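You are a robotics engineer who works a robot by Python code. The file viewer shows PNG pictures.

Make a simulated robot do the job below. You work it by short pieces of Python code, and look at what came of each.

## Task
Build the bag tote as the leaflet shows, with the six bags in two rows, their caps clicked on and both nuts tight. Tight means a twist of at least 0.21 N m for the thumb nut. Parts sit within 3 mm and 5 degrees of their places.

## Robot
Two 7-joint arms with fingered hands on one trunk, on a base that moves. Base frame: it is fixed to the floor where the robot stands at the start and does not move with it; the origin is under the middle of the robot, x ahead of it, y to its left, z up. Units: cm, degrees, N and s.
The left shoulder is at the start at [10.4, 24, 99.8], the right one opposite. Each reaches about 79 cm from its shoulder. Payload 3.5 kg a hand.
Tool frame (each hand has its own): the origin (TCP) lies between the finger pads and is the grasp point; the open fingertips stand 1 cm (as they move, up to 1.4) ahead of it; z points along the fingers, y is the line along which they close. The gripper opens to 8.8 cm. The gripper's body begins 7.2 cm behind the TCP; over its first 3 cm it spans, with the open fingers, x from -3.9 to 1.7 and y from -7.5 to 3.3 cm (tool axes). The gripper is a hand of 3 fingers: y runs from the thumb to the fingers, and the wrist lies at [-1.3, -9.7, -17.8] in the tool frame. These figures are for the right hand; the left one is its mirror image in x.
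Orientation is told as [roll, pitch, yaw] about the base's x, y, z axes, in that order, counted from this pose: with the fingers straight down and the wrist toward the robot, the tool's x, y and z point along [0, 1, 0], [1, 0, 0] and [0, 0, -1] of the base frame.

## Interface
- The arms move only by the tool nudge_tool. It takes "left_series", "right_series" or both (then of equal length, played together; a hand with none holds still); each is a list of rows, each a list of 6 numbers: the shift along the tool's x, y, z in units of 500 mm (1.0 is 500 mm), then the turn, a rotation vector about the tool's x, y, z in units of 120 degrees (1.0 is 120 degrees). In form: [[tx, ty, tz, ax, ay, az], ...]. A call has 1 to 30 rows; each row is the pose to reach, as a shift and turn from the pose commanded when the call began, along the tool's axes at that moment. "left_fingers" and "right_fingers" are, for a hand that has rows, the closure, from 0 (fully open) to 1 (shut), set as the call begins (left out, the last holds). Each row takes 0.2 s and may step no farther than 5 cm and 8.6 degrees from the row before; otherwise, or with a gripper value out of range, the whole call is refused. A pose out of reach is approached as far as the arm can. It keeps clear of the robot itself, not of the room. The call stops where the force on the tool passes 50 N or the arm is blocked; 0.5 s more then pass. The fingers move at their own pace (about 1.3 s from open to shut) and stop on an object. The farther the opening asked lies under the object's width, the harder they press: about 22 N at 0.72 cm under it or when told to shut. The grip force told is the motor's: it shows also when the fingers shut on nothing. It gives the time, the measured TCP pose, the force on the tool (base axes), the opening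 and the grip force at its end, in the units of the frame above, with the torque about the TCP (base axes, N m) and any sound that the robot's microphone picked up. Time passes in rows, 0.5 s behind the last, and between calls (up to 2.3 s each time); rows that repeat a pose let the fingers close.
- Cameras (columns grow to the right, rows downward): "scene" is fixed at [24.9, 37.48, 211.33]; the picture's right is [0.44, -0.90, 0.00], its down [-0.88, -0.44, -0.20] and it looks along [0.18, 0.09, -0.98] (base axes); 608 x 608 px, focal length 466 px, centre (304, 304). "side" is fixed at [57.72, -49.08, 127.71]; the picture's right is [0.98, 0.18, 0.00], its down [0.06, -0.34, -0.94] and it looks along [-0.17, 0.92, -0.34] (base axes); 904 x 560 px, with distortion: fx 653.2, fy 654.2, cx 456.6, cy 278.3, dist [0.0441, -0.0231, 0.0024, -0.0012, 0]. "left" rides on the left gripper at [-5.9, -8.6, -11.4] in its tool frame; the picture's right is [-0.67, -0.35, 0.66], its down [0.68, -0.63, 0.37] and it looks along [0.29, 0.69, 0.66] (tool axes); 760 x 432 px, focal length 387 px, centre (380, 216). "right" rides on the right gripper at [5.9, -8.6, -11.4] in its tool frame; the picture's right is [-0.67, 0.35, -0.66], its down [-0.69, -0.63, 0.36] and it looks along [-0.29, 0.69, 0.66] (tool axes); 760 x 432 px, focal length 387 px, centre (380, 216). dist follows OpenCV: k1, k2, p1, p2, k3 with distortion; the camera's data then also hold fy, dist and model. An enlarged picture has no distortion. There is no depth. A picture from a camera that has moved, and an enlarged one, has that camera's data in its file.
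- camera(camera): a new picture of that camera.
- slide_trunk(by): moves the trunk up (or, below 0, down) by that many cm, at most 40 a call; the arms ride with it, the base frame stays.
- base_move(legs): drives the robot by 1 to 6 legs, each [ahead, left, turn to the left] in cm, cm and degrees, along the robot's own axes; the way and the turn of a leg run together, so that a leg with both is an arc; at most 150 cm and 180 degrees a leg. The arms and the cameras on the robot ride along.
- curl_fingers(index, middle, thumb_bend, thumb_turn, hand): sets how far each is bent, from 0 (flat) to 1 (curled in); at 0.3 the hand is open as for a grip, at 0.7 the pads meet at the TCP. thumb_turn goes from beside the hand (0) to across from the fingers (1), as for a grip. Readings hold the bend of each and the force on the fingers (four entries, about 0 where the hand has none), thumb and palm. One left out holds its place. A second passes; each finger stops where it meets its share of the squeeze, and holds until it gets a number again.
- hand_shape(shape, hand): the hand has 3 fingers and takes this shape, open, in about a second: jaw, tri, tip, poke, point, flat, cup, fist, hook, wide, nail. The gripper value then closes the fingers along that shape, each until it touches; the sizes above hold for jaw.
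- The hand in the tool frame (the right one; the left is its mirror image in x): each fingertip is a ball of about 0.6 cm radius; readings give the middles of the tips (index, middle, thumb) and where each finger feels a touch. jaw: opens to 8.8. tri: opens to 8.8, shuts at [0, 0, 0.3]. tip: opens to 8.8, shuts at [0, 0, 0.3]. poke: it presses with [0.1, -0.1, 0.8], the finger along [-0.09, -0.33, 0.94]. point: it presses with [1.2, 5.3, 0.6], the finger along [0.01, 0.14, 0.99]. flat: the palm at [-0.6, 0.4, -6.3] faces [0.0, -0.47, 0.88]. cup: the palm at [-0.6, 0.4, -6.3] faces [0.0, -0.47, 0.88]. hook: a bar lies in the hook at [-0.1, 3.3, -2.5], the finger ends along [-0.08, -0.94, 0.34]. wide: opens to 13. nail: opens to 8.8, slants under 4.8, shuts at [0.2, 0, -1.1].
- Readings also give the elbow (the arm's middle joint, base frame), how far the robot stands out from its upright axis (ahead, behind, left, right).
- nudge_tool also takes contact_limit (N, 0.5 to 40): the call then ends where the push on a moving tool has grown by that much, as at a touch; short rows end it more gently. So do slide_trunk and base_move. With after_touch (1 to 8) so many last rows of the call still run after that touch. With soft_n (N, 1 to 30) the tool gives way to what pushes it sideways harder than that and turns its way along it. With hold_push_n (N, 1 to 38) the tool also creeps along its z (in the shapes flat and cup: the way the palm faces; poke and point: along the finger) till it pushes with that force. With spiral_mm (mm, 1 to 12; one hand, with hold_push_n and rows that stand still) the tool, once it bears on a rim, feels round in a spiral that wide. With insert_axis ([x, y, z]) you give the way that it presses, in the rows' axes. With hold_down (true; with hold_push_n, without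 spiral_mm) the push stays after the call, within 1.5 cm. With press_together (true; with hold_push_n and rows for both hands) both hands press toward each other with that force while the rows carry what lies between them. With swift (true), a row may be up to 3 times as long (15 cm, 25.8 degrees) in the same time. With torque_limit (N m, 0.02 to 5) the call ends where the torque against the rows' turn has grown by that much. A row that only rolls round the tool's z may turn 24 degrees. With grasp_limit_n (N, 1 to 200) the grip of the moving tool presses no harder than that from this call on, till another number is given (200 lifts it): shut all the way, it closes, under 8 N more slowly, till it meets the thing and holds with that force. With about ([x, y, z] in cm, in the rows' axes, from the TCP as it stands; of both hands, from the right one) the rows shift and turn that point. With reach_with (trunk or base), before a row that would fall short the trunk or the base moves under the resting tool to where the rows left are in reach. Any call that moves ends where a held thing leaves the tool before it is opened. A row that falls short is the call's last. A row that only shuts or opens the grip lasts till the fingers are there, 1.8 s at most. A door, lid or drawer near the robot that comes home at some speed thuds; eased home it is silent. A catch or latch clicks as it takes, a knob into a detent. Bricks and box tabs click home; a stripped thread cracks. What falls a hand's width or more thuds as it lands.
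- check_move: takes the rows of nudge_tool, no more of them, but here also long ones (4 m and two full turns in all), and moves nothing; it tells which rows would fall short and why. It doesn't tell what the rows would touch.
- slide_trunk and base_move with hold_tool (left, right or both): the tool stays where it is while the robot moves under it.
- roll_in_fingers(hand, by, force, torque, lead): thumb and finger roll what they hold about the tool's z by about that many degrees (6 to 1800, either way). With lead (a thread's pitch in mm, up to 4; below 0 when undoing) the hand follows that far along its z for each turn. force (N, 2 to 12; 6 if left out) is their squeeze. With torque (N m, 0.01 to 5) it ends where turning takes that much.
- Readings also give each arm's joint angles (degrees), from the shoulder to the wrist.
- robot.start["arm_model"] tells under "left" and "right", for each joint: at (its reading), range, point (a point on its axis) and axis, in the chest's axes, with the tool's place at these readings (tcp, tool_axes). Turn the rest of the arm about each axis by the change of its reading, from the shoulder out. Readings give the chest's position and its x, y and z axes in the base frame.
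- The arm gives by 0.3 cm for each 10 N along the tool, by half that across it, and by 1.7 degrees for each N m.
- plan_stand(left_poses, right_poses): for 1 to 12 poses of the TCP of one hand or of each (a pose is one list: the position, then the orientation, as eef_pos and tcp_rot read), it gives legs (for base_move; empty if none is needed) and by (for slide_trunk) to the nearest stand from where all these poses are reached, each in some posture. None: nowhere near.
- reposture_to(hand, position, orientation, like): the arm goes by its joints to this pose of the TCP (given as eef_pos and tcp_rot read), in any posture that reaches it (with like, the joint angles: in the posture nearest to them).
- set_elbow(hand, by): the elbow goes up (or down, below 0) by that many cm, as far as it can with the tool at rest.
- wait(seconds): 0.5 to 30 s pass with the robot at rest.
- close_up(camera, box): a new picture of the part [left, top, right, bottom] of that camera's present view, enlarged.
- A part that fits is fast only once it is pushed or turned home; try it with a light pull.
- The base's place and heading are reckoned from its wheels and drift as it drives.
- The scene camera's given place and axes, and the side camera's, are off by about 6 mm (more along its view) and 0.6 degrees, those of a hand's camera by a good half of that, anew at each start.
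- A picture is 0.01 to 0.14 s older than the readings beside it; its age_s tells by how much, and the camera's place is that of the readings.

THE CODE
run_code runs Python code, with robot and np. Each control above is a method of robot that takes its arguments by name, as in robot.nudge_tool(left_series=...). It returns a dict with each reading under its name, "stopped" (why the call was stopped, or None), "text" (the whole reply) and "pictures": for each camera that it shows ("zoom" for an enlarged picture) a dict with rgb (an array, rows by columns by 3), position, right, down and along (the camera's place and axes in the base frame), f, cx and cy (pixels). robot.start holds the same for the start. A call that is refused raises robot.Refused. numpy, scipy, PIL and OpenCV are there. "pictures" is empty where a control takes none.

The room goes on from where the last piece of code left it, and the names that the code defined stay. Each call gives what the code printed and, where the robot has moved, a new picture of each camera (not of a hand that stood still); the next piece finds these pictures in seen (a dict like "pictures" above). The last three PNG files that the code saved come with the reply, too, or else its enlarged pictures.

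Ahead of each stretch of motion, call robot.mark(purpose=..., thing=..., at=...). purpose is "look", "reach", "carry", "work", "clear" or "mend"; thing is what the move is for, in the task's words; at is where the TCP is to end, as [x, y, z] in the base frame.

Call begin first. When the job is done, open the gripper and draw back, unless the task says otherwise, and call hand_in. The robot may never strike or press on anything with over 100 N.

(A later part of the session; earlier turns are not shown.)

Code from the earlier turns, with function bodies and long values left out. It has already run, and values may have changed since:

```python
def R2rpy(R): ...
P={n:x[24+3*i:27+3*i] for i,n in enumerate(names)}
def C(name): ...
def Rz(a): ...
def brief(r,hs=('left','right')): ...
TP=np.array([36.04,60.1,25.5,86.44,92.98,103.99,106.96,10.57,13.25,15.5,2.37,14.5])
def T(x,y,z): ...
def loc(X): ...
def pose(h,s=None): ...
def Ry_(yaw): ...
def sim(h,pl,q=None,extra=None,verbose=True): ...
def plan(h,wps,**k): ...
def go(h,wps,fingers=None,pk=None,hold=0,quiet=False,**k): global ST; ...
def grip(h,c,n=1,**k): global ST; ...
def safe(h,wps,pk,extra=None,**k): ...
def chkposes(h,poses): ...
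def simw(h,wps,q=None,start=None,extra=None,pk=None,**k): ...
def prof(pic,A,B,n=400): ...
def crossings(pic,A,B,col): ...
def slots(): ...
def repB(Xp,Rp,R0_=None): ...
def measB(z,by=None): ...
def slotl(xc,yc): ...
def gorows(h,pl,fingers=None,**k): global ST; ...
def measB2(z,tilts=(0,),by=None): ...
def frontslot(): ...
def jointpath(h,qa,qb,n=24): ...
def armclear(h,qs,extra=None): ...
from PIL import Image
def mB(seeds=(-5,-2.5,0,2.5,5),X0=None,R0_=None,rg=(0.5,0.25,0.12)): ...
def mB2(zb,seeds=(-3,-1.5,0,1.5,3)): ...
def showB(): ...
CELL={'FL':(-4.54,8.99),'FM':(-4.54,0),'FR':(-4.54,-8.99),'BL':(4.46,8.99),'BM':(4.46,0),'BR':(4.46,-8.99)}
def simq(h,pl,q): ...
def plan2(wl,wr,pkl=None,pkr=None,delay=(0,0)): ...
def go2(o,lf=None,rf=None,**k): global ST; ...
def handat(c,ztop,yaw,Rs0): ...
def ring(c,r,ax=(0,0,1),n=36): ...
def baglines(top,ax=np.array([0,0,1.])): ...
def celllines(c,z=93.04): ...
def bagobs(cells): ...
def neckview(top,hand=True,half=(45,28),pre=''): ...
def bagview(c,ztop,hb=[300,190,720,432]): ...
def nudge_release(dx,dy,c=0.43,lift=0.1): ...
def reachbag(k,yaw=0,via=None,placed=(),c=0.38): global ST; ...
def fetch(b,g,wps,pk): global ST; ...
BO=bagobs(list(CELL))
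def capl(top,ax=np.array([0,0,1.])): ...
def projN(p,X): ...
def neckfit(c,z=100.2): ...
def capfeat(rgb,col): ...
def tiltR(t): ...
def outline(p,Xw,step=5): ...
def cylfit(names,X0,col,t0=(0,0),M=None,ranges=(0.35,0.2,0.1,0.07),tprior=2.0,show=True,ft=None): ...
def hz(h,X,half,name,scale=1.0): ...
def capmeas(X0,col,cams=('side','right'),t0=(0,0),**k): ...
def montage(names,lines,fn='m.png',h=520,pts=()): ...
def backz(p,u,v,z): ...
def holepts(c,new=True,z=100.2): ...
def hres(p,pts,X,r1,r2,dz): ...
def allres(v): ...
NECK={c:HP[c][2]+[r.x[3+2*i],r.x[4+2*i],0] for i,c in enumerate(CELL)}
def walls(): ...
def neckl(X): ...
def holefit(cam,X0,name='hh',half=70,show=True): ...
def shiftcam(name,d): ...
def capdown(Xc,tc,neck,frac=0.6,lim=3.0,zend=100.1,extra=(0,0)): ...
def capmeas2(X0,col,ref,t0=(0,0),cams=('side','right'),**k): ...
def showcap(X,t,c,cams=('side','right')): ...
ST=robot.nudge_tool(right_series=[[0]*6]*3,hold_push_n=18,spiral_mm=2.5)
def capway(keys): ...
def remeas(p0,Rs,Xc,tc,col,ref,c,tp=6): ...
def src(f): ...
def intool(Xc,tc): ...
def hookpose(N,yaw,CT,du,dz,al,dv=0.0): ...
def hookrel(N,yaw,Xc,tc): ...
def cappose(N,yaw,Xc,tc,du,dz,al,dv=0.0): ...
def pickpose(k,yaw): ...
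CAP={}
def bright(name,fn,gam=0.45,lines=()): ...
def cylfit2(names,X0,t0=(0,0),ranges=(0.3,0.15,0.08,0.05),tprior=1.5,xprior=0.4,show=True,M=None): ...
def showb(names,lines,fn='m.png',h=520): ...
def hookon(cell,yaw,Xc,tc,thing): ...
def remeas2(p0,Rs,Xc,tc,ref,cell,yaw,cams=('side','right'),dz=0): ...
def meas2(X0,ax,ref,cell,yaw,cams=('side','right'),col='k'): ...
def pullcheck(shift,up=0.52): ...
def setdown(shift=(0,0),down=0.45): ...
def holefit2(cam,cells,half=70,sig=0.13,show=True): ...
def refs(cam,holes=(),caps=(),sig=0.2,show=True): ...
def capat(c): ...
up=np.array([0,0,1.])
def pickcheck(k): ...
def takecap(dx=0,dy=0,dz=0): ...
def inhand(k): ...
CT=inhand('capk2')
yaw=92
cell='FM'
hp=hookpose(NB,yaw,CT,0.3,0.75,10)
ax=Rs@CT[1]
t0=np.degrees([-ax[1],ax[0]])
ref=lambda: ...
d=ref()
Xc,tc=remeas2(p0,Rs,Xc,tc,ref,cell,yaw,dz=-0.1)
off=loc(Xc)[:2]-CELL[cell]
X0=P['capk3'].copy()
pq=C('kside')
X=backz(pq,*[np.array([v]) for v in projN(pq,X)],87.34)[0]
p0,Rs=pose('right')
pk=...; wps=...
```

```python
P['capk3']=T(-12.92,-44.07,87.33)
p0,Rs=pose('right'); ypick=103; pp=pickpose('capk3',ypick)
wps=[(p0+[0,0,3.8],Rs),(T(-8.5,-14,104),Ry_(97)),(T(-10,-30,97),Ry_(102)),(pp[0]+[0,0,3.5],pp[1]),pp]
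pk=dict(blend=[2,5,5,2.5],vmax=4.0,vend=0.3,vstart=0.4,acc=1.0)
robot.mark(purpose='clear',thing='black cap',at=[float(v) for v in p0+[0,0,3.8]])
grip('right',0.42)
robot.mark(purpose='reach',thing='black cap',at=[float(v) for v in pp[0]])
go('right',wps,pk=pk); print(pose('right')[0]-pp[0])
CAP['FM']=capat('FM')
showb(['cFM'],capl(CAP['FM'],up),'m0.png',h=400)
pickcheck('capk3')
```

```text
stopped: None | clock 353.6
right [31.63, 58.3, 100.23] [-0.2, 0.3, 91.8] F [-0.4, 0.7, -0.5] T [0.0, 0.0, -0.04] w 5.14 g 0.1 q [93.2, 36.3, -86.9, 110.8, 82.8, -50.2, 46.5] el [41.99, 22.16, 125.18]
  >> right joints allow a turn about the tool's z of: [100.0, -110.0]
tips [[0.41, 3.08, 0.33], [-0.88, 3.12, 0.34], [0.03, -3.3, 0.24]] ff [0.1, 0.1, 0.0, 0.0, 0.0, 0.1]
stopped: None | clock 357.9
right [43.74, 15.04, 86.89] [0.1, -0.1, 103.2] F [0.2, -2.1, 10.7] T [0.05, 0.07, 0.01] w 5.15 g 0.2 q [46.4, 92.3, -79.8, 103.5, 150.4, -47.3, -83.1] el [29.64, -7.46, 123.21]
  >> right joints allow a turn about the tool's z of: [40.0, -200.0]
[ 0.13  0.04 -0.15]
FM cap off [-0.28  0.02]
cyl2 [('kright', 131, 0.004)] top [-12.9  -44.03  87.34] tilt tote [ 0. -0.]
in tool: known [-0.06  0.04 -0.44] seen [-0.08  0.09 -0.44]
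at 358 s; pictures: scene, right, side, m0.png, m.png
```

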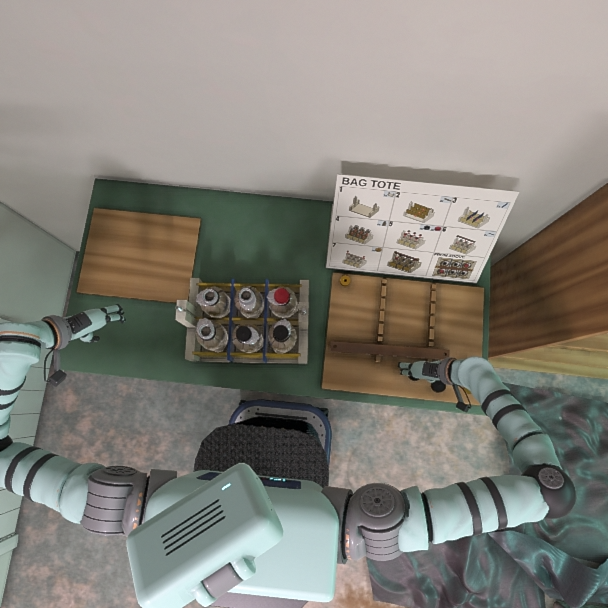

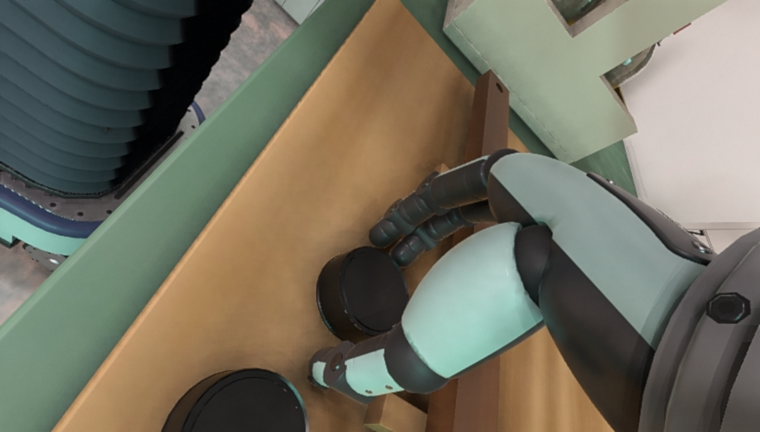

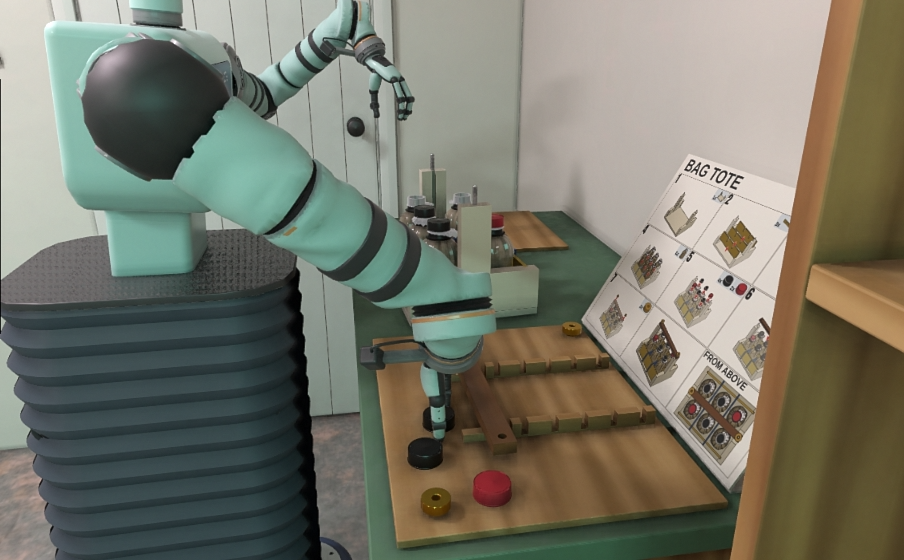

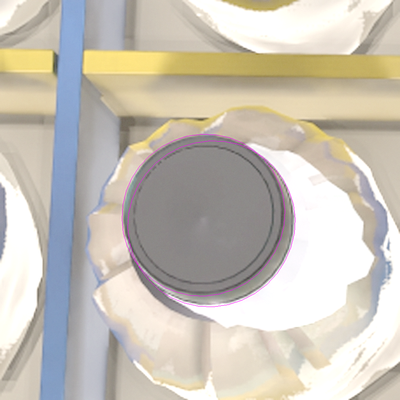

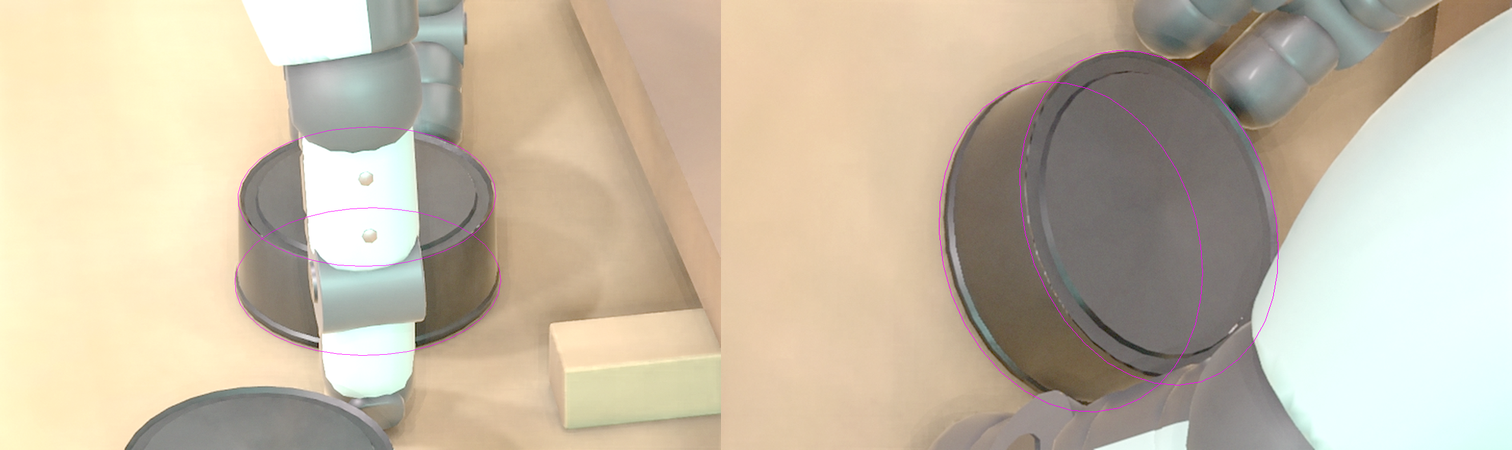

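```python
p0,Rs=pose('right'); gorows('right',[(p0+[0,0,0.3]+Rs@[0.05,0,0],Rs),(p0+[0,0,0.42]+Rs@[0.1,0,0],Rs)]); brief(ST,('right',))
pP,RP=takecap(0,0,0); CT=inhand('capk3')
cell='BM'; NB=NECK[cell]-[0,0,0.04]
for yaw in (92,75):
    hp=hookpose(NB,yaw,CT,0.3,0.75,10)
    wps=[(pP+[0,0,3.5],RP),(T(-10,-30,97),Ry_(101)),(T(-8.0,-14,104.3),Ry_(96)),(T(-1,-4,104.6),Ry_(yaw)),(hp[0]+[0,0,2.4],hp[1]),hp]; pk=dict(blend=[2.5,5,4,4,1.8],vmax=4.0,vend=0.3,vstart=0.4,acc=1.0)
    safe('right',wps,pk,extra=BO,held={'cap':([-.2,0,0.2],[-.2,0,0.4],2.0)})
    pl,rows=plan('right',wps,**pk); print(robot.check_move(right_series=rows)['text'][:100])
    sim('right',pl+[hookpose(NB,yaw,CT,0,-1.3,0)],extra=BO)
```

```text
stopped: None | clock 359.3
right [43.64, 15.11, 86.89] [0.2, 0.0, 103.2] F [-0.1, 0.4, -0.1] T [-0.04, -0.02, -0.02] w 5.03 g 0.0 q [46.5, 92.7, -79.8, 104.2, 149.9, -47.0, -82.6] el [29.75, -7.72, 123.65]
  >> right joints allow a turn about the tool's z of: [30.0, -200.0]
stopped: None | clock 361.6
right [43.64, 15.11, 86.88] [0.2, 0.0, 103.2] F [0.3, 0.7, -0.3] T [0.0, 0.0, 0.0] w 3.19 g 6.5 q [46.5, 92.7, -79.8, 104.2, 149.9, -47.0, -82.6] el [29.75, -7.72, 123.65]
  >> right joints allow a turn about the tool's z of: [30.0, -200.0]
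tips [[0.48, 2.27, 0.21], [-0.94, 2.09, 0.33], [0.07, -2.18, 0.19]] ff [3.1, 2.1, 0.0, 0.0, 5.2, 0.0]
tips centre [0.04 0.07 2.25]
cyl2 [('kright', 104, 0.01)] top [-12.73 -43.83  87.13] tilt tote [-0.89  0.72]
CT (array([-0.16,  0.07,  0.94]), array([ 0.,  0., -1.])) [-1.12  0.26]
20 rows
sim q [ 90.  24. -74.  77. 108. -72.  21.] margin 15 err 0.0 elbow uv [ 47.  12. 122.] {}
hand clearance {('th', 'postR'): 2.9, ('th', 'bagFR'): 3.0, ('th', 'bagBM'): 0.7, ('fi', 'postR'): 2.7, ('fi', 'bagFR'): 2.2, ('fi', 'bagBM'): -0.4, ('fi2', 'postR'): 3.3, ('fi2', 'bagBM'): 2.9, ('cap', 'postR'): 2.0, ('cap', 'bagFR'): 1.7, ('cap', 'bagBM'): -0.3}
every row is in reach
right fingertips at the last pose, as now bent (base frame): [[39.6, 64.7, 101
sim q [ 82.  29. -72.  86.  97. -60.  19.] margin 15 err 0.0 elbow uv [ 47.   8. 119.] {('palm', 'bagBM'): np.float64(3.4)}
20 rows
sim q [ 92.  25. -77.  81. 100. -71.  45.] margin 15 err 0.0 elbow uv [ 47.  11. 123.] {}
hand clearance {('th', 'postR'): 3.0, ('th', 'bagFR'): 3.0, ('th', 'bagBM'): 0.7, ('fi', 'postR'): 2.7, ('fi', 'bagFR'): 2.2, ('fi', 'bagBM'): -0.4, ('fi2', 'postR'): 3.3, ('fi2', 'bagBM'): 2.9, ('cap', 'postR'): 2.0, ('cap', 'bagFR'): 1.7, ('cap', 'bagBM'): -0.4}
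every row is in reach
right fingertips at the last pose, as now bent (base frame): [[40.4, 64.8, 101
sim q [ 86.  29. -77.  91.  83. -61.  49.] margin 15 err 0.0 elbow uv [ 47.   8. 121.] {('palm', 'bagBM'): np.float64(3.4)}
at 362 s; pictures: scene, right, side, m0.png
```

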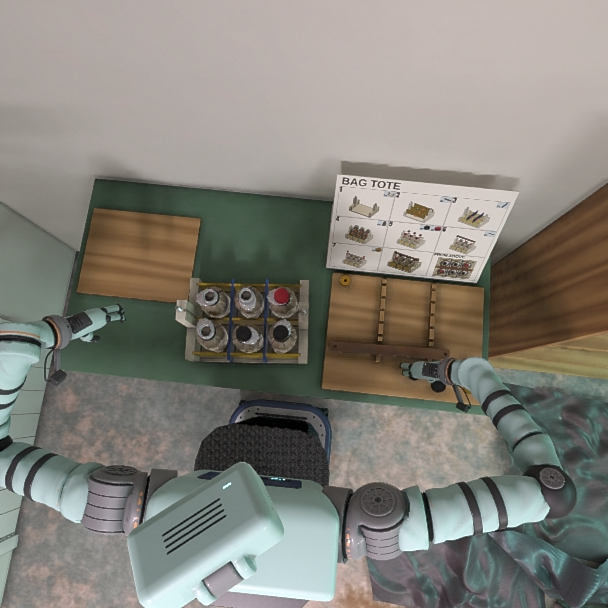

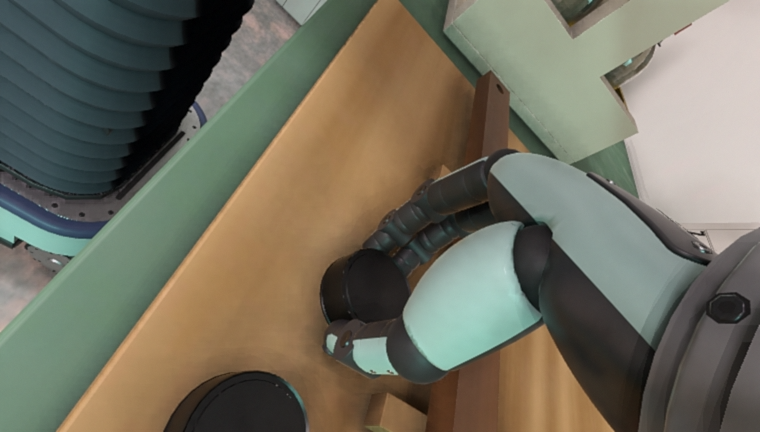

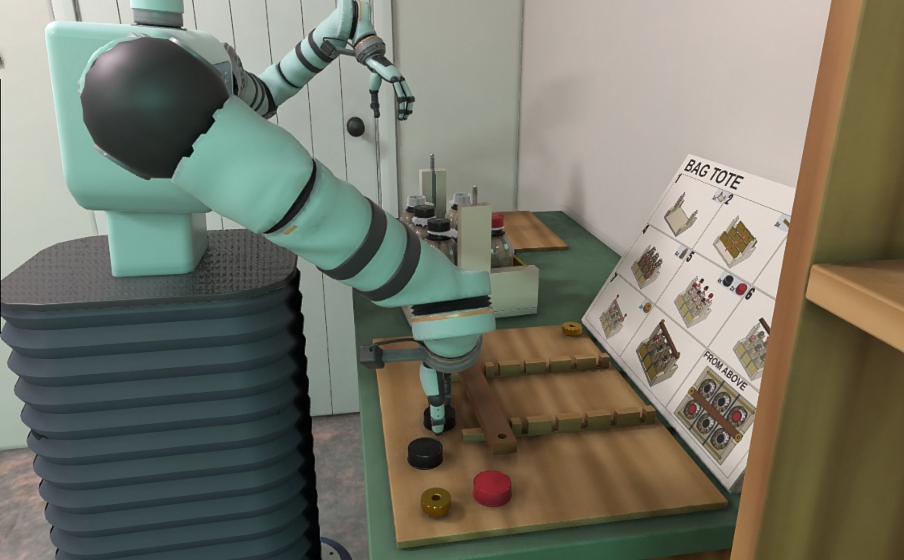

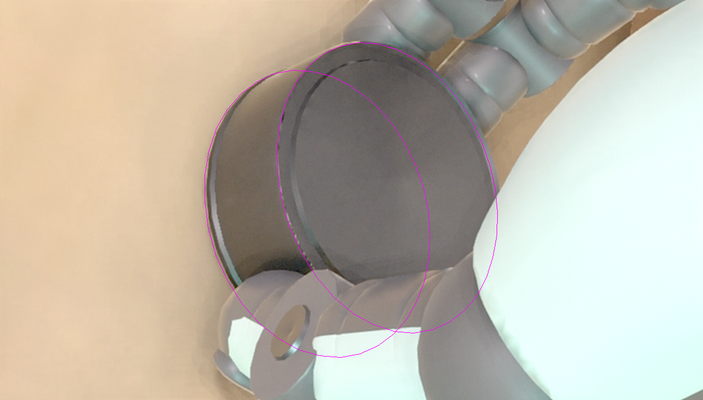

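```python
for c in CELL: hz('scene',T(*CELL[c],93),38,'b'+c)
yaw=92; CT=(np.array([-0.2,0.1,1.0]),CT[1]); hp=hookpose(NB,yaw,CT,0.3,0.8,10)
wps=[(pP+[0,0,3.5],RP),(T(-10,-30,97),Ry_(101)),(T(-8.0,-14,104.3),Ry_(96)),(T(-1,-4,104.6),Ry_(yaw)),(hp[0]+[0,0,2.4],hp[1]),hp]
robot.mark(purpose='carry',thing='black cap',at=[float(v) for v in hp[0]])
go('right',wps,pk=pk)
p0,Rs=pose('right'); print(p0-hp[0])
ax=Rs@CT[1]; X0=p0+Rs@CT[0]+1.42*ax; t0=np.degrees([-ax[1],ax[0]])
ref=lambda:refs('right',['BL'],[])
d=ref(); Xc,tc=meas2(X0-d,ax,ref,cell,yaw); print('pred',loc(X0),intool(Xc,tc))
hz('scene',T(*CELL[cell],93),38,'bnow'); montage(['bBM','bnow'],[],'m0.png',h=600)
```

```text
stopped: None | clock 366.6
right [40.38, 62.58, 102.0] [0.1, 9.8, 92.1] F [-0.9, 0.7, -0.2] T [-0.01, -0.03, 0.0] w 3.01 g 6.4 q [98.3, 27.0, -84.9, 80.3, 114.2, -61.8, 18.4] el [40.4, 27.62, 126.02]
  >> right joints allow a turn about the tool's z of: [80.0, -60.0]
[ 0.28 -0.11  0.04]
refs [('BL', 0.0)] seen minus known [-0.06 -0.01 -0.04]
refs [('BL', 0.0)] seen minus known [-0.06 -0.01 -0.04]
cyl2 [('kside', 54, 0.005), ('kright', 93, 0.006)] top [  5.12   0.14 102.62] tilt tote [-8.67  3.38]
du 0.17 dv -0.25 dz 1.06  tilt u 9.3 v 0.5
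cap top off cell [0.66 0.14]
pred [  5.16   0.15 102.4 ] (array([-0.17,  0.05,  0.78]), array([ 0.01, -0.01, -1.  ]))
at 367 s; pictures: scene, right, side, m.png, m0.png
```

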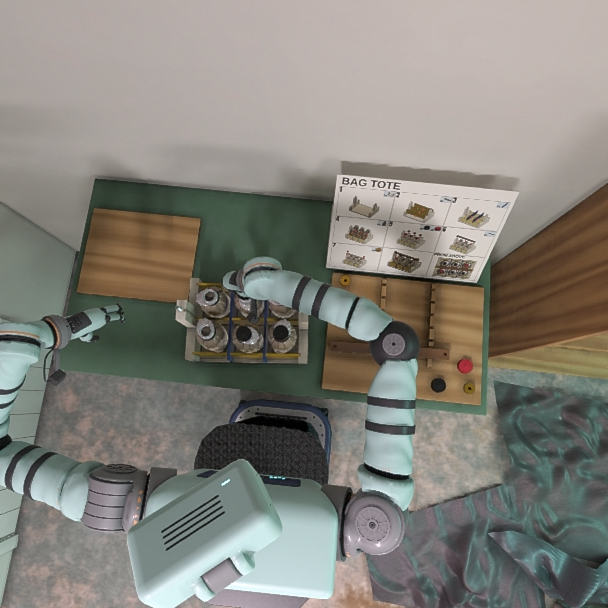

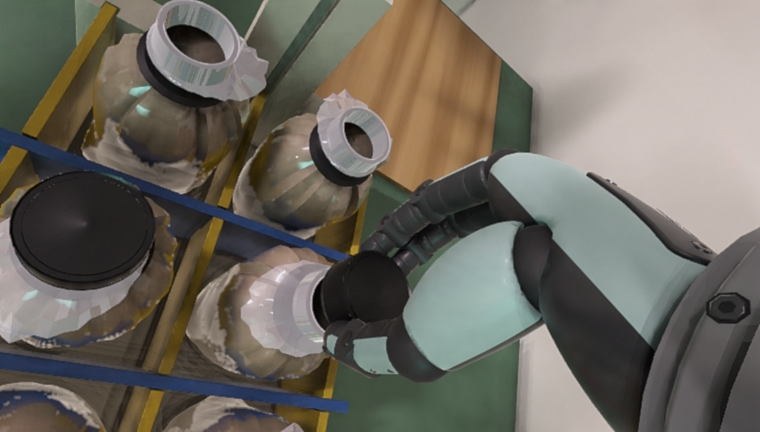

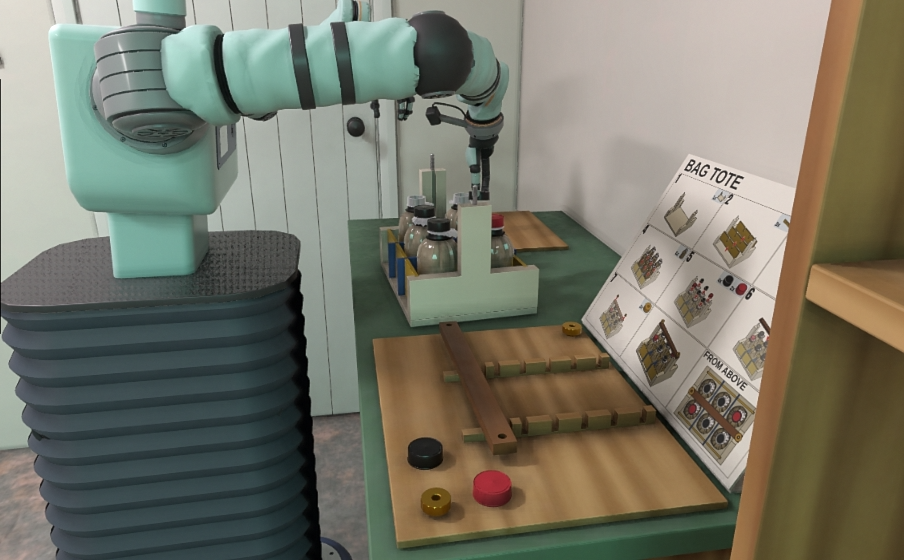

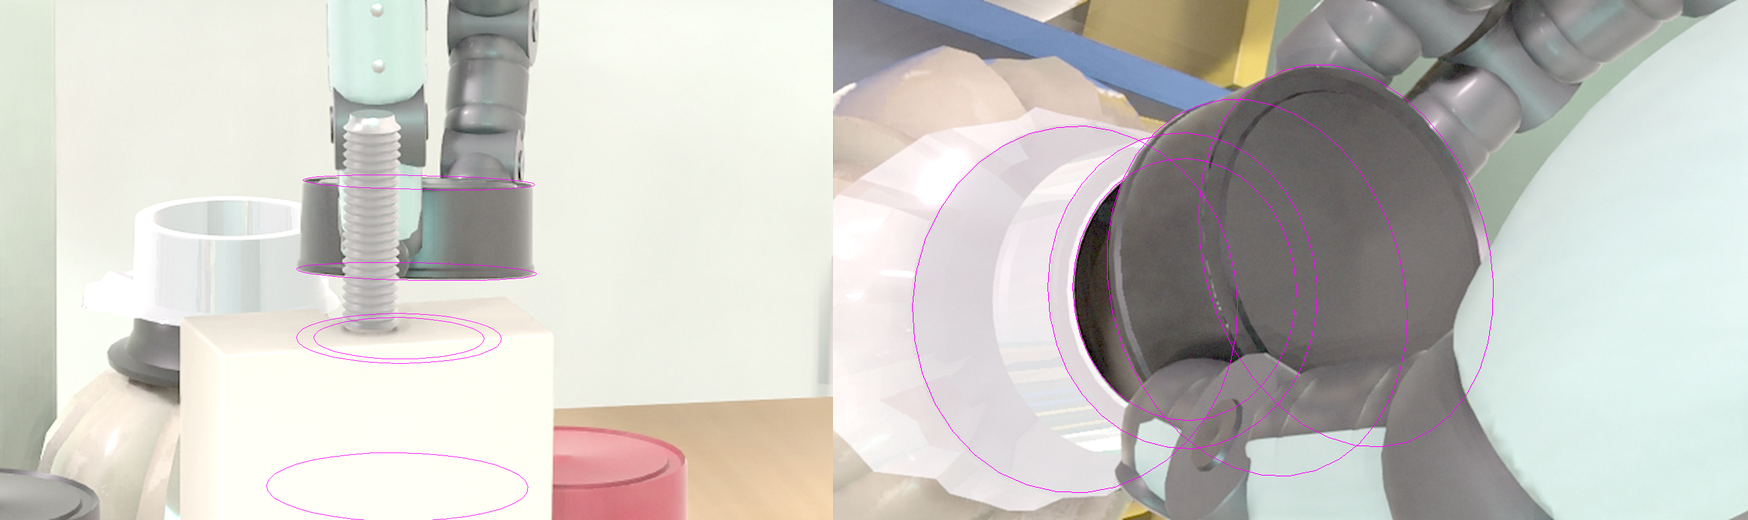

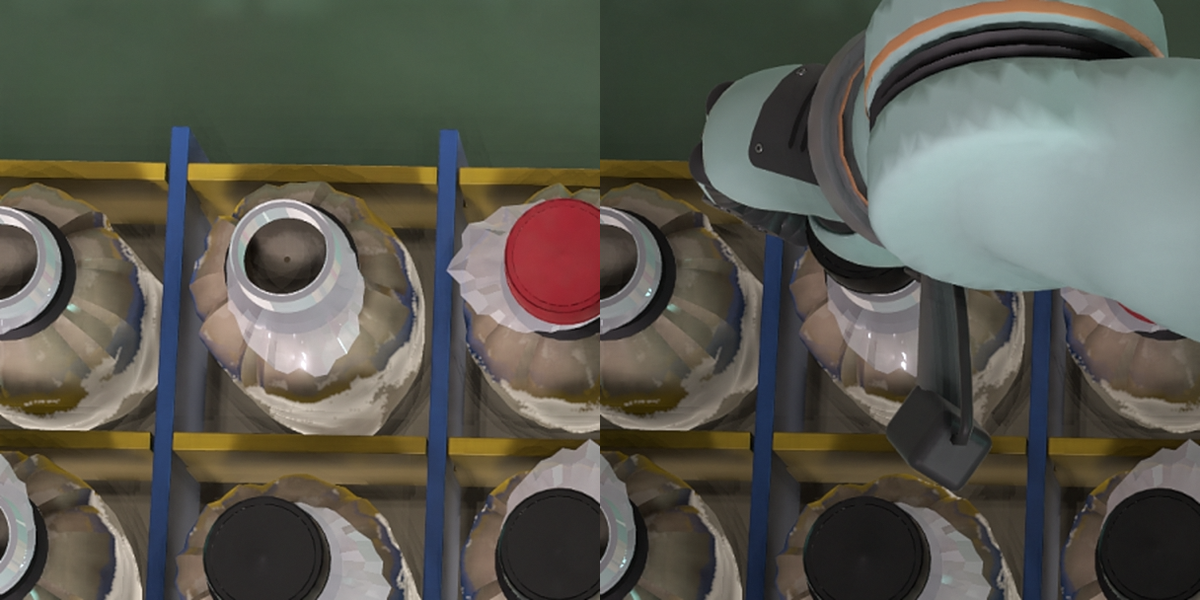

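```python
tc=(np.array(tc)+t0)/2
p0,Rs=hookon(cell,yaw,Xc,tc,'black cap')
ref=lambda:refs('right',['BL'],['FM'])
Xc,tc=remeas2(p0,Rs,Xc,tc,ref,cell,yaw,dz=0.1)
hz('scene',T(*CELL[cell],93),38,'bnow'); montage(['bBM','bnow'],[],'m0.png',h=700)
hz('right',T(*CELL[cell],91),150,'hstand')
```

```text
stopped: stopped in row 12 (right hand): the force on the tool changed by as much as was asked; the commanded pose now lies on the row's line, as far along as the tool got | clock 369.4
right [39.93, 62.08, 100.62] [0.2, 0.6, 91.7] F [-0.4, -0.1, 2.7] T [-0.01, -0.04, 0.0] w 2.95 g 8.9 q [92.5, 31.6, -84.4, 88.2, 102.2, -49.1, 19.2] el [41.6, 24.4, 124.25]
  >> right joints allow a turn about the tool's z of: [130.0, -80.0] | stopped in row 12 (right hand): the force on the tool changed by as much as was asked; the commanded pose now lies on the row's line, as far along as the tool got
read minus asked [-0.22 -0.2   1.1 ] [4.8, 3.7, 0.1, 0.0, 8.4, 0.1]
refs [('BL', 0.03), ('FM', 0.03)] seen minus known [-0.06 -0.   -0.04]
cyl2 [('kside', 14, 0.019), ('kright', 90, 0.016)] top [  4.47  -0.2  101.34] tilt tote [-0.5  -0.82]
du -0.18 dv 0.20 dz -0.24  tilt u 0.1 v 1.0
cap top off cell [ 0.01 -0.2 ]
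at 369 s; pictures: scene, right, side, m.png, m0.png
```

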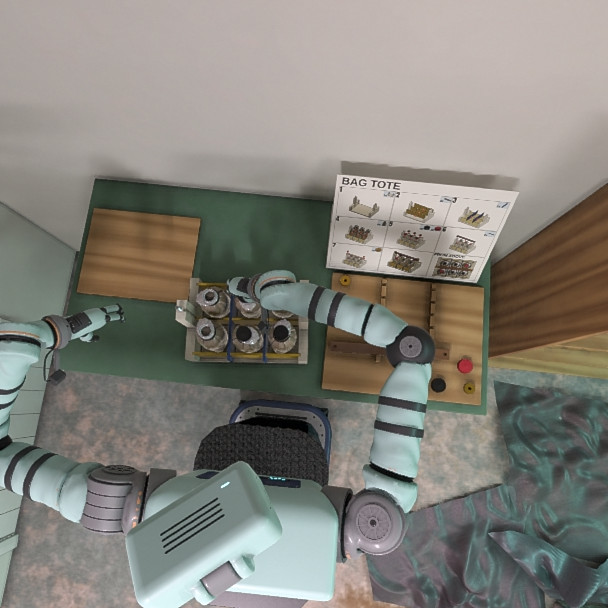

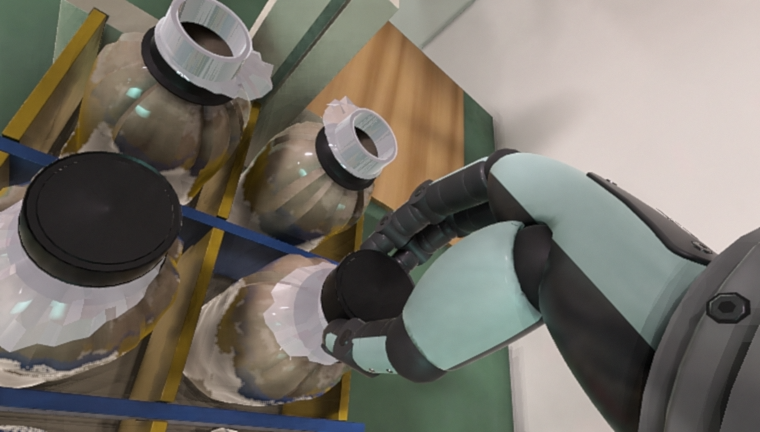

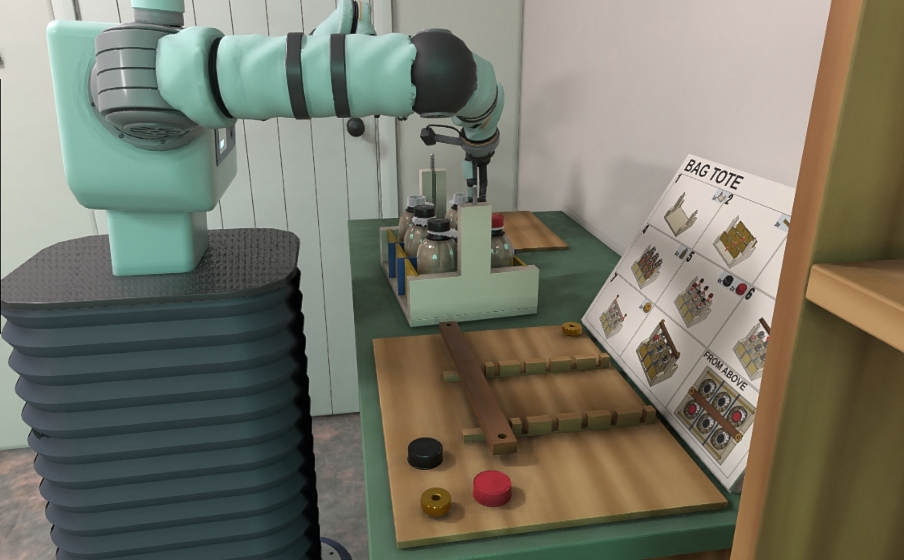

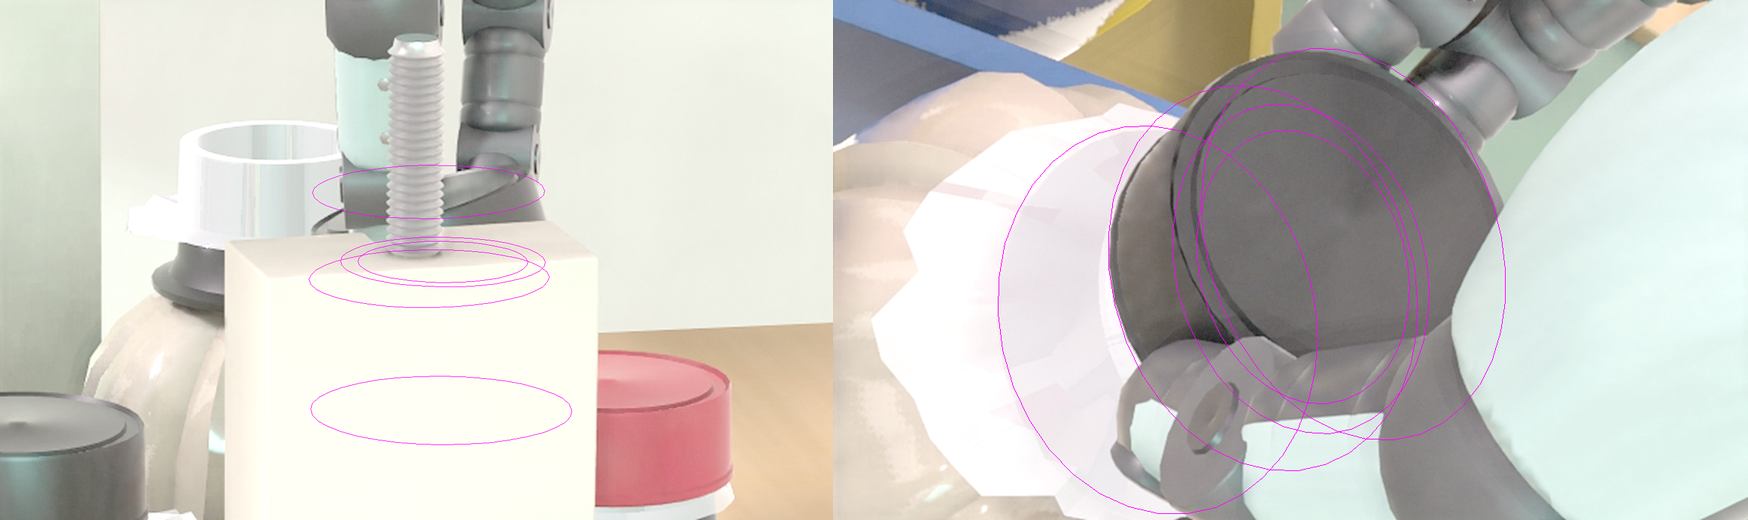

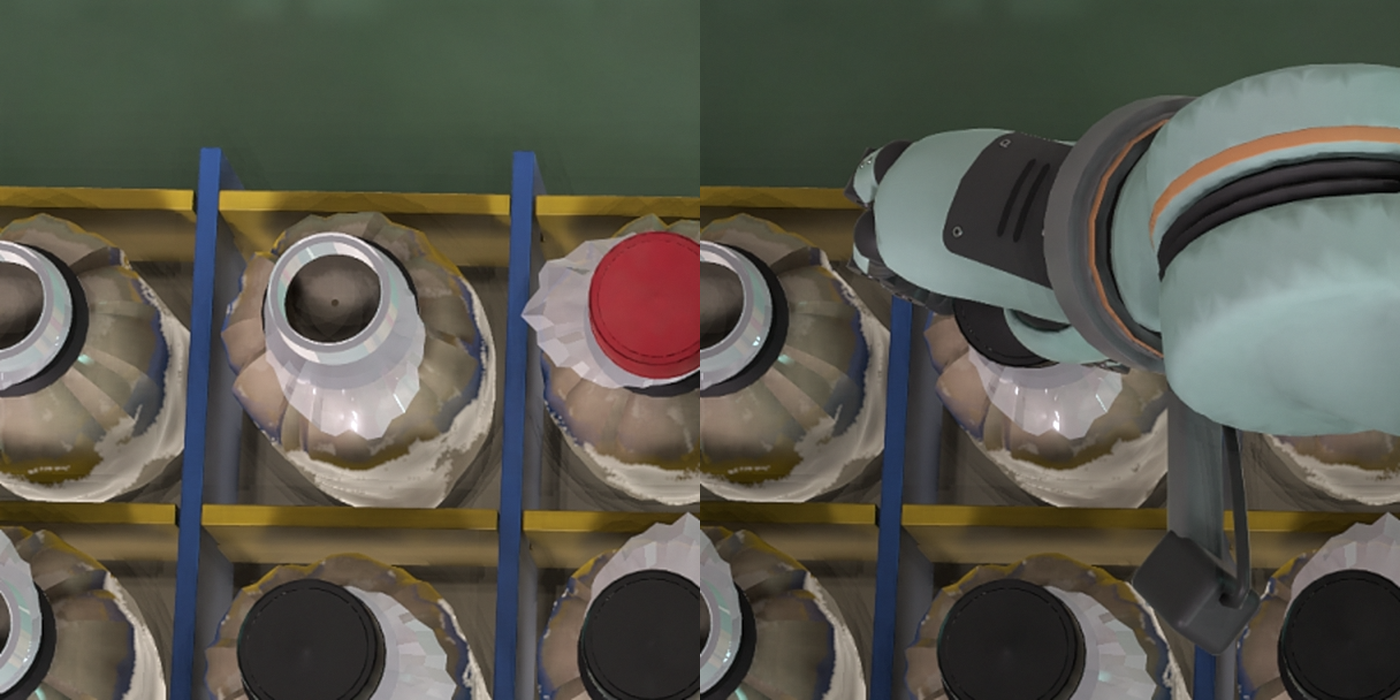

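```python
u=np.array([np.cos(np.radians(yaw)),np.sin(np.radians(yaw)),0]); v=np.cross([0,0,1],u)
best=None
for tv in (10,16,22):
    ax=np.sin(np.radians(tv))*v+[0,0,np.cos(np.radians(tv))]; t0=np.degrees([-ax[1],ax[0]])
    X,t=cylfit2(['kside','kright'],Xc+0.2*v-[0,0,0.1],t0,tprior=5,ranges=(0.3,0.2,0.12,0.08,0.05)); hookrel(NB,yaw,X,t)
    if tv==16: best=(X,t)
X,t=best
showb(['kside','kright'],capl(X,tiltR(t)@up)+ring(NB,1.65)+ring(NB-[0,0,1.3],1.65))
print(ST['right_fingertips'],ST['right_touch'])
```

```text
cyl2 [('kside', 27, 0.011), ('kright', 89, 0.004)] top [  4.42  -0.01 101.18] tilt tote [ -7.72 -13.64]
du -0.05 dv -0.04 dz -0.34  tilt u 1.5 v 15.4
cyl2 [('kside', 28, 0.007), ('kright', 92, 0.003)] top [  4.42  -0.   101.19] tilt tote [ -8.13 -13.77]
du -0.06 dv -0.04 dz -0.33  tilt u 1.8 v 15.7
cyl2 [('kside', 24, 0.006), ('kright', 92, 0.004)] top [  4.42  -0.   101.19] tilt tote [ -8.17 -13.83]
du -0.06 dv -0.04 dz -0.33  tilt u 1.8 v 15.8
[[0.45, 2.04, 0.32], [-0.94, 2.09, 0.33], [0.11, -2.23, 0.21]] [[0.49, 1.67, 0.3], [-0.86, 1.69, 0.17], [-0.08, -1.81, 0.22]]
at 369 s; pictures: m.png
```

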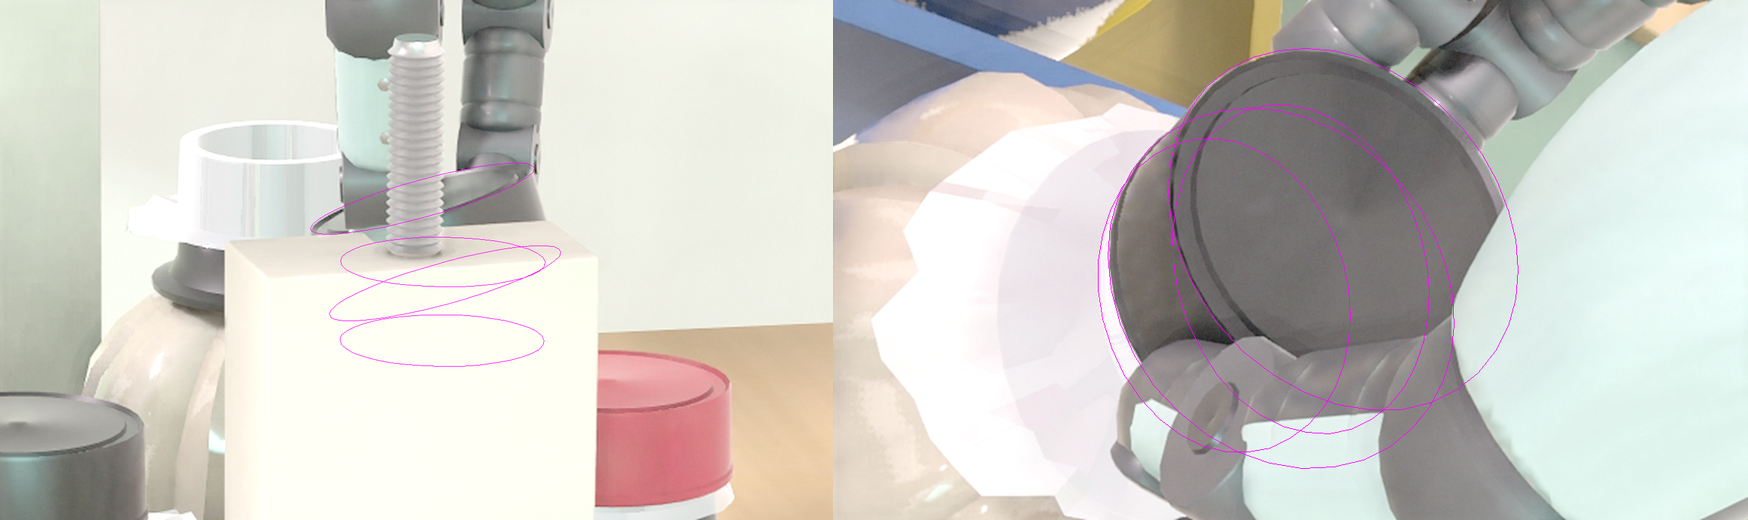

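```python
Xc,tc=X,t; p0,Rs=pose('right')
seq=[(-0.1,-0.22,12.5,0.04),(-0.17,-0.15,9.5,0.02),(-0.2,-0.2,6.5,0),(-0.2,-0.36,4,0),(-0.14,-0.6,3,0),(-0.05,-0.85,2.5,0),(0,-1.1,2.5,0),(0,-1.3,2.5,0),(0,-1.45,2.5,0)]
pl=[cappose(NB,yaw+90,Xc,tc,*s) for s in seq]
print([np.round(a-p0,2) for a,b_ in pl], R2rpy(pl[-1][1])); sim('right',pl,extra=BO)
robot.mark(purpose='mend',thing='black cap',at=[float(v_) for v_ in pl[-1][0]])
gorows('right',pl,contact_limit=3); brief(ST,('right',)); print('read minus asked',pose('right')[0]-pl[-1][0])
p1,R1=pose('right'); Rq=R1@Rs.T; ax=Rq@tiltR(tc)@up; X0=p1+Rq@(Xc-p0); d=ref()
hz('side',X0-[0,0,1.2],38,'kside'); hz('right',X0-[0,0,1.2],110,'kright'); shiftcam('kright',d)
X,t=cylfit2(['kside','kright'],X0-d,np.degrees([-ax[1],ax[0]]),tprior=5,ranges=(0.3,0.2,0.12,0.08,0.05)); hookrel(NB,yaw,X,t)
showb(['kside','kright'],capl(X,tiltR(t)@up)+ring(NB,1.65)+ring(NB-[0,0,1.3],1.65))
```

```text
[array([ 0.11, -0.01,  0.13]), array([0.22, 0.02, 0.22]), array([0.29, 0.04, 0.19]), array([0.33, 0.04, 0.04]), array([ 0.28,  0.04, -0.19]), array([ 0.2 ,  0.04, -0.44]), array([ 0.15,  0.03, -0.69]), array([ 0.15,  0.03, -0.89]), array([ 0.15,  0.03, -1.04])] [13.6  -1.12 91.72]
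sim q [ 80.  28. -69.  78. 114. -61.   9.] margin 47 err 0.0 elbow uv [ 47.   8. 118.] {('palm', 'bagBM'): np.float64(3.0)}
stopped: stopped in row 9 (right hand): the force on the tool changed by as much as was asked; the commanded pose now lies on the row's line, as far along as the tool got | clock 371.7
right [40.11, 62.38, 99.96] [13.6, -1.5, 92.0] F [0.5, -1.1, -0.3] T [-0.04, 0.0, -0.03] w 3.03 g 8.7 q [85.2, 29.9, -77.1, 78.8, 120.1, -54.1, 5.0] el [41.4, 23.91, 120.34]
  >> right joints allow a turn about the tool's z of: [120.0, -60.0] | heard: snap | stopped in row 9 (right hand): the force on the tool changed by as much as was asked; the commanded pose now lies on the row's line, as far along as the tool got
read minus asked [0.03 0.27 0.38]
refs [('BL', 0.03), ('FM', 0.03)] seen minus known [-0.04 -0.04 -0.08]
cyl2 [('kside', 10, 0.005), ('kright', 84, 0.003)] top [  4.8   -0.05 100.47] tilt tote [-0.55 -0.31]
du 0.09 dv -0.04 dz -1.11  tilt u 0.4 v 0.5
at 372 s; pictures: scene, right, side, m.png
```

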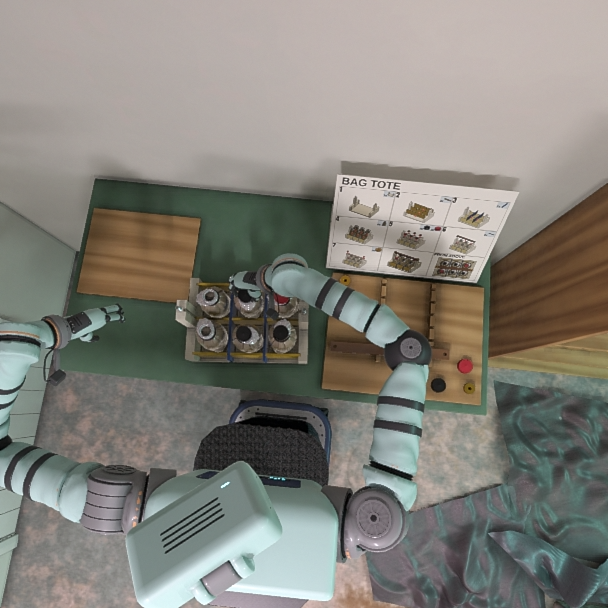

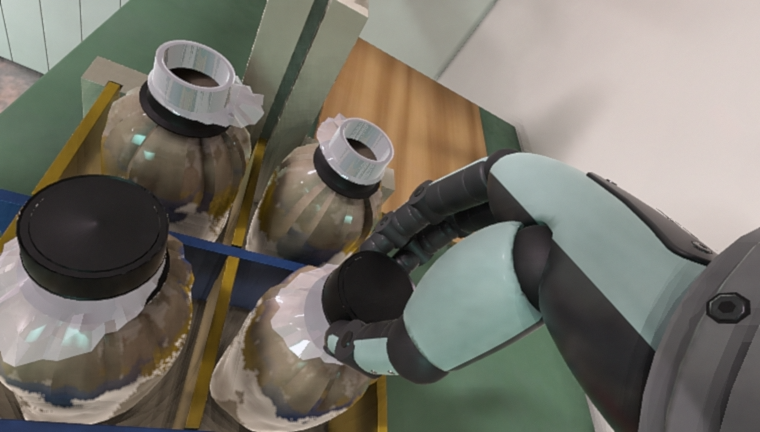

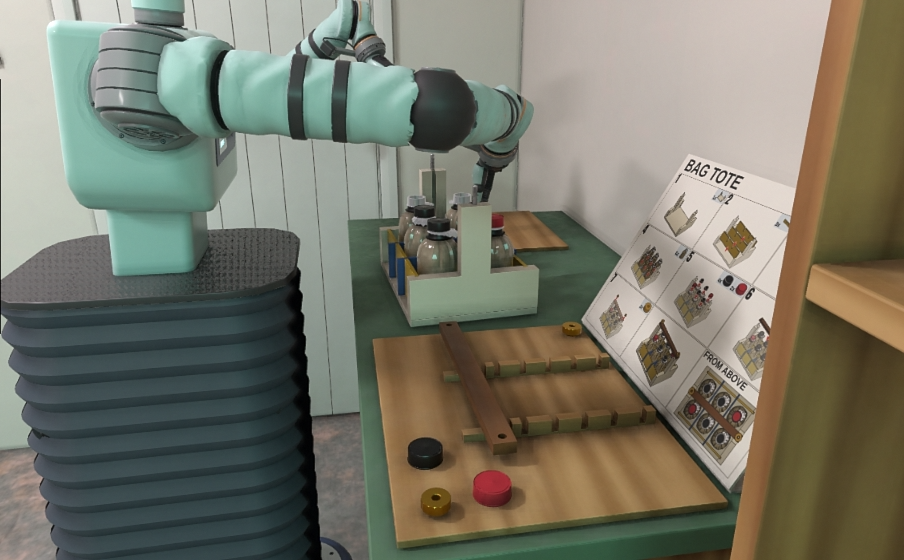

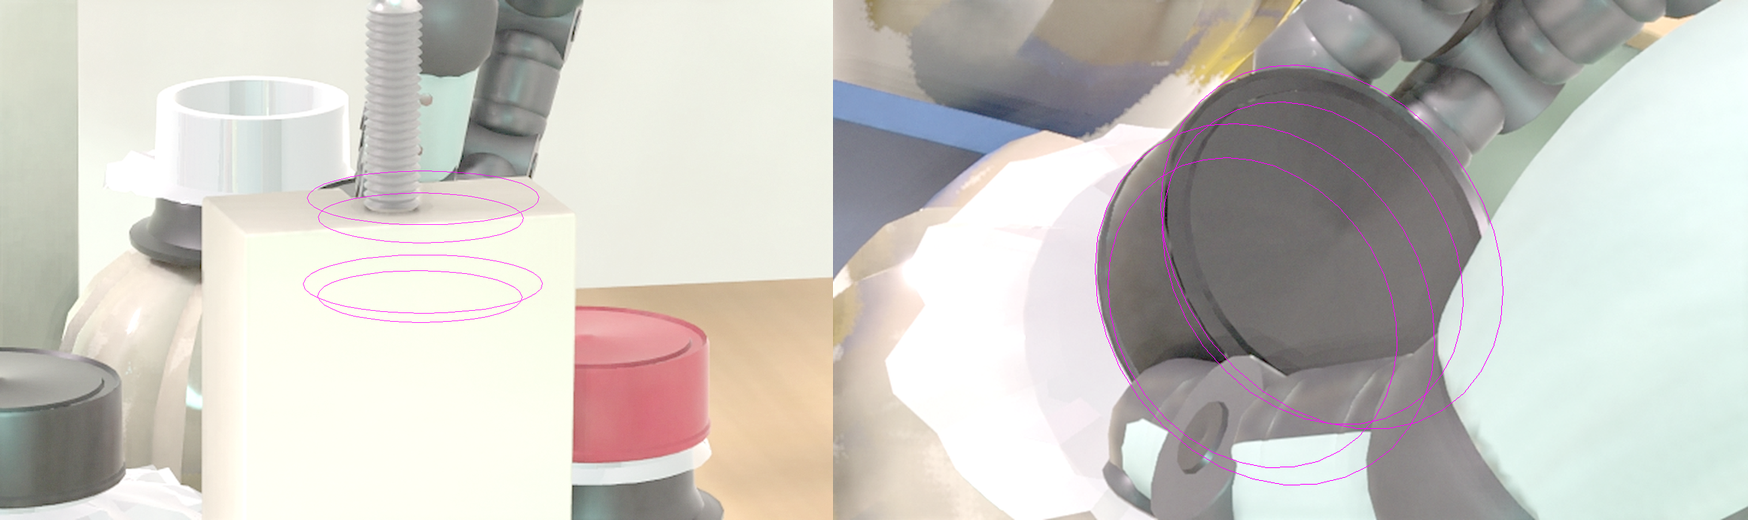

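```python
hz('scene',T(*CELL[cell],93),38,'bstand')
robot.mark(purpose='work',thing='black cap',at=[float(v_) for v_ in pose('right')[0]+Rz(TP[2])@[-0.28,0.06,0]])
Xc,tc=X,t
p0,Rs=pullcheck((-0.26,0.06),0.42)
Xc,tc=remeas2(p0,Rs,Xc,tc,ref,cell,yaw,dz=-0.1)
hz('scene',T(*CELL[cell],93),38,'bnow')
def crop(n,box,s=3): 
    im=Image.fromarray(C(n)['rgb']).crop(box); return np.array(im.resize((im.width*s,im.height*s),Image.LANCZOS))
print(C('bnow')['rgb'].shape,[C(n)['cx'] for n in ('bBM','bstand','bnow')],[C(n)['cy'] for n in ('bBM','bstand','bnow')])
box=(170,250,450,470)
Image.fromarray(np.hstack([crop(n,box,2) for n in ('bBM','bstand','bnow')])).save('m0.png')
```

```text
stopped: None | clock 373.0
right [39.9, 62.35, 100.31] [13.5, -1.4, 92.1] F [-0.3, -0.5, -2.8] T [0.0, 0.02, 0.0] w 2.91 g 8.6 q [85.7, 30.3, -77.2, 79.6, 120.1, -54.2, 6.0] el [41.62, 24.06, 120.55]
  >> right joints allow a turn about the tool's z of: [120.0, -60.0]
moved [-0.2   0.07  0.35]
refs [('BL', 0.0), ('FM', 0.0)] seen minus known [0.07 0.04 0.01]
cyl2 [('kside', 34, 0.02), ('kright', 87, 0.005)] top [  4.69   0.04 100.79] tilt tote [1.13 0.56]
du 0.15 dv 0.14 dz -0.79  tilt u -0.8 v -1.0
cap top off cell [0.23 0.04]
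(608, 608, 3) [752.0, 752.0, 752.0] [328.0, 328.0, 328.0]
at 373 s; pictures: scene, right, side, m.png, m0.png
```

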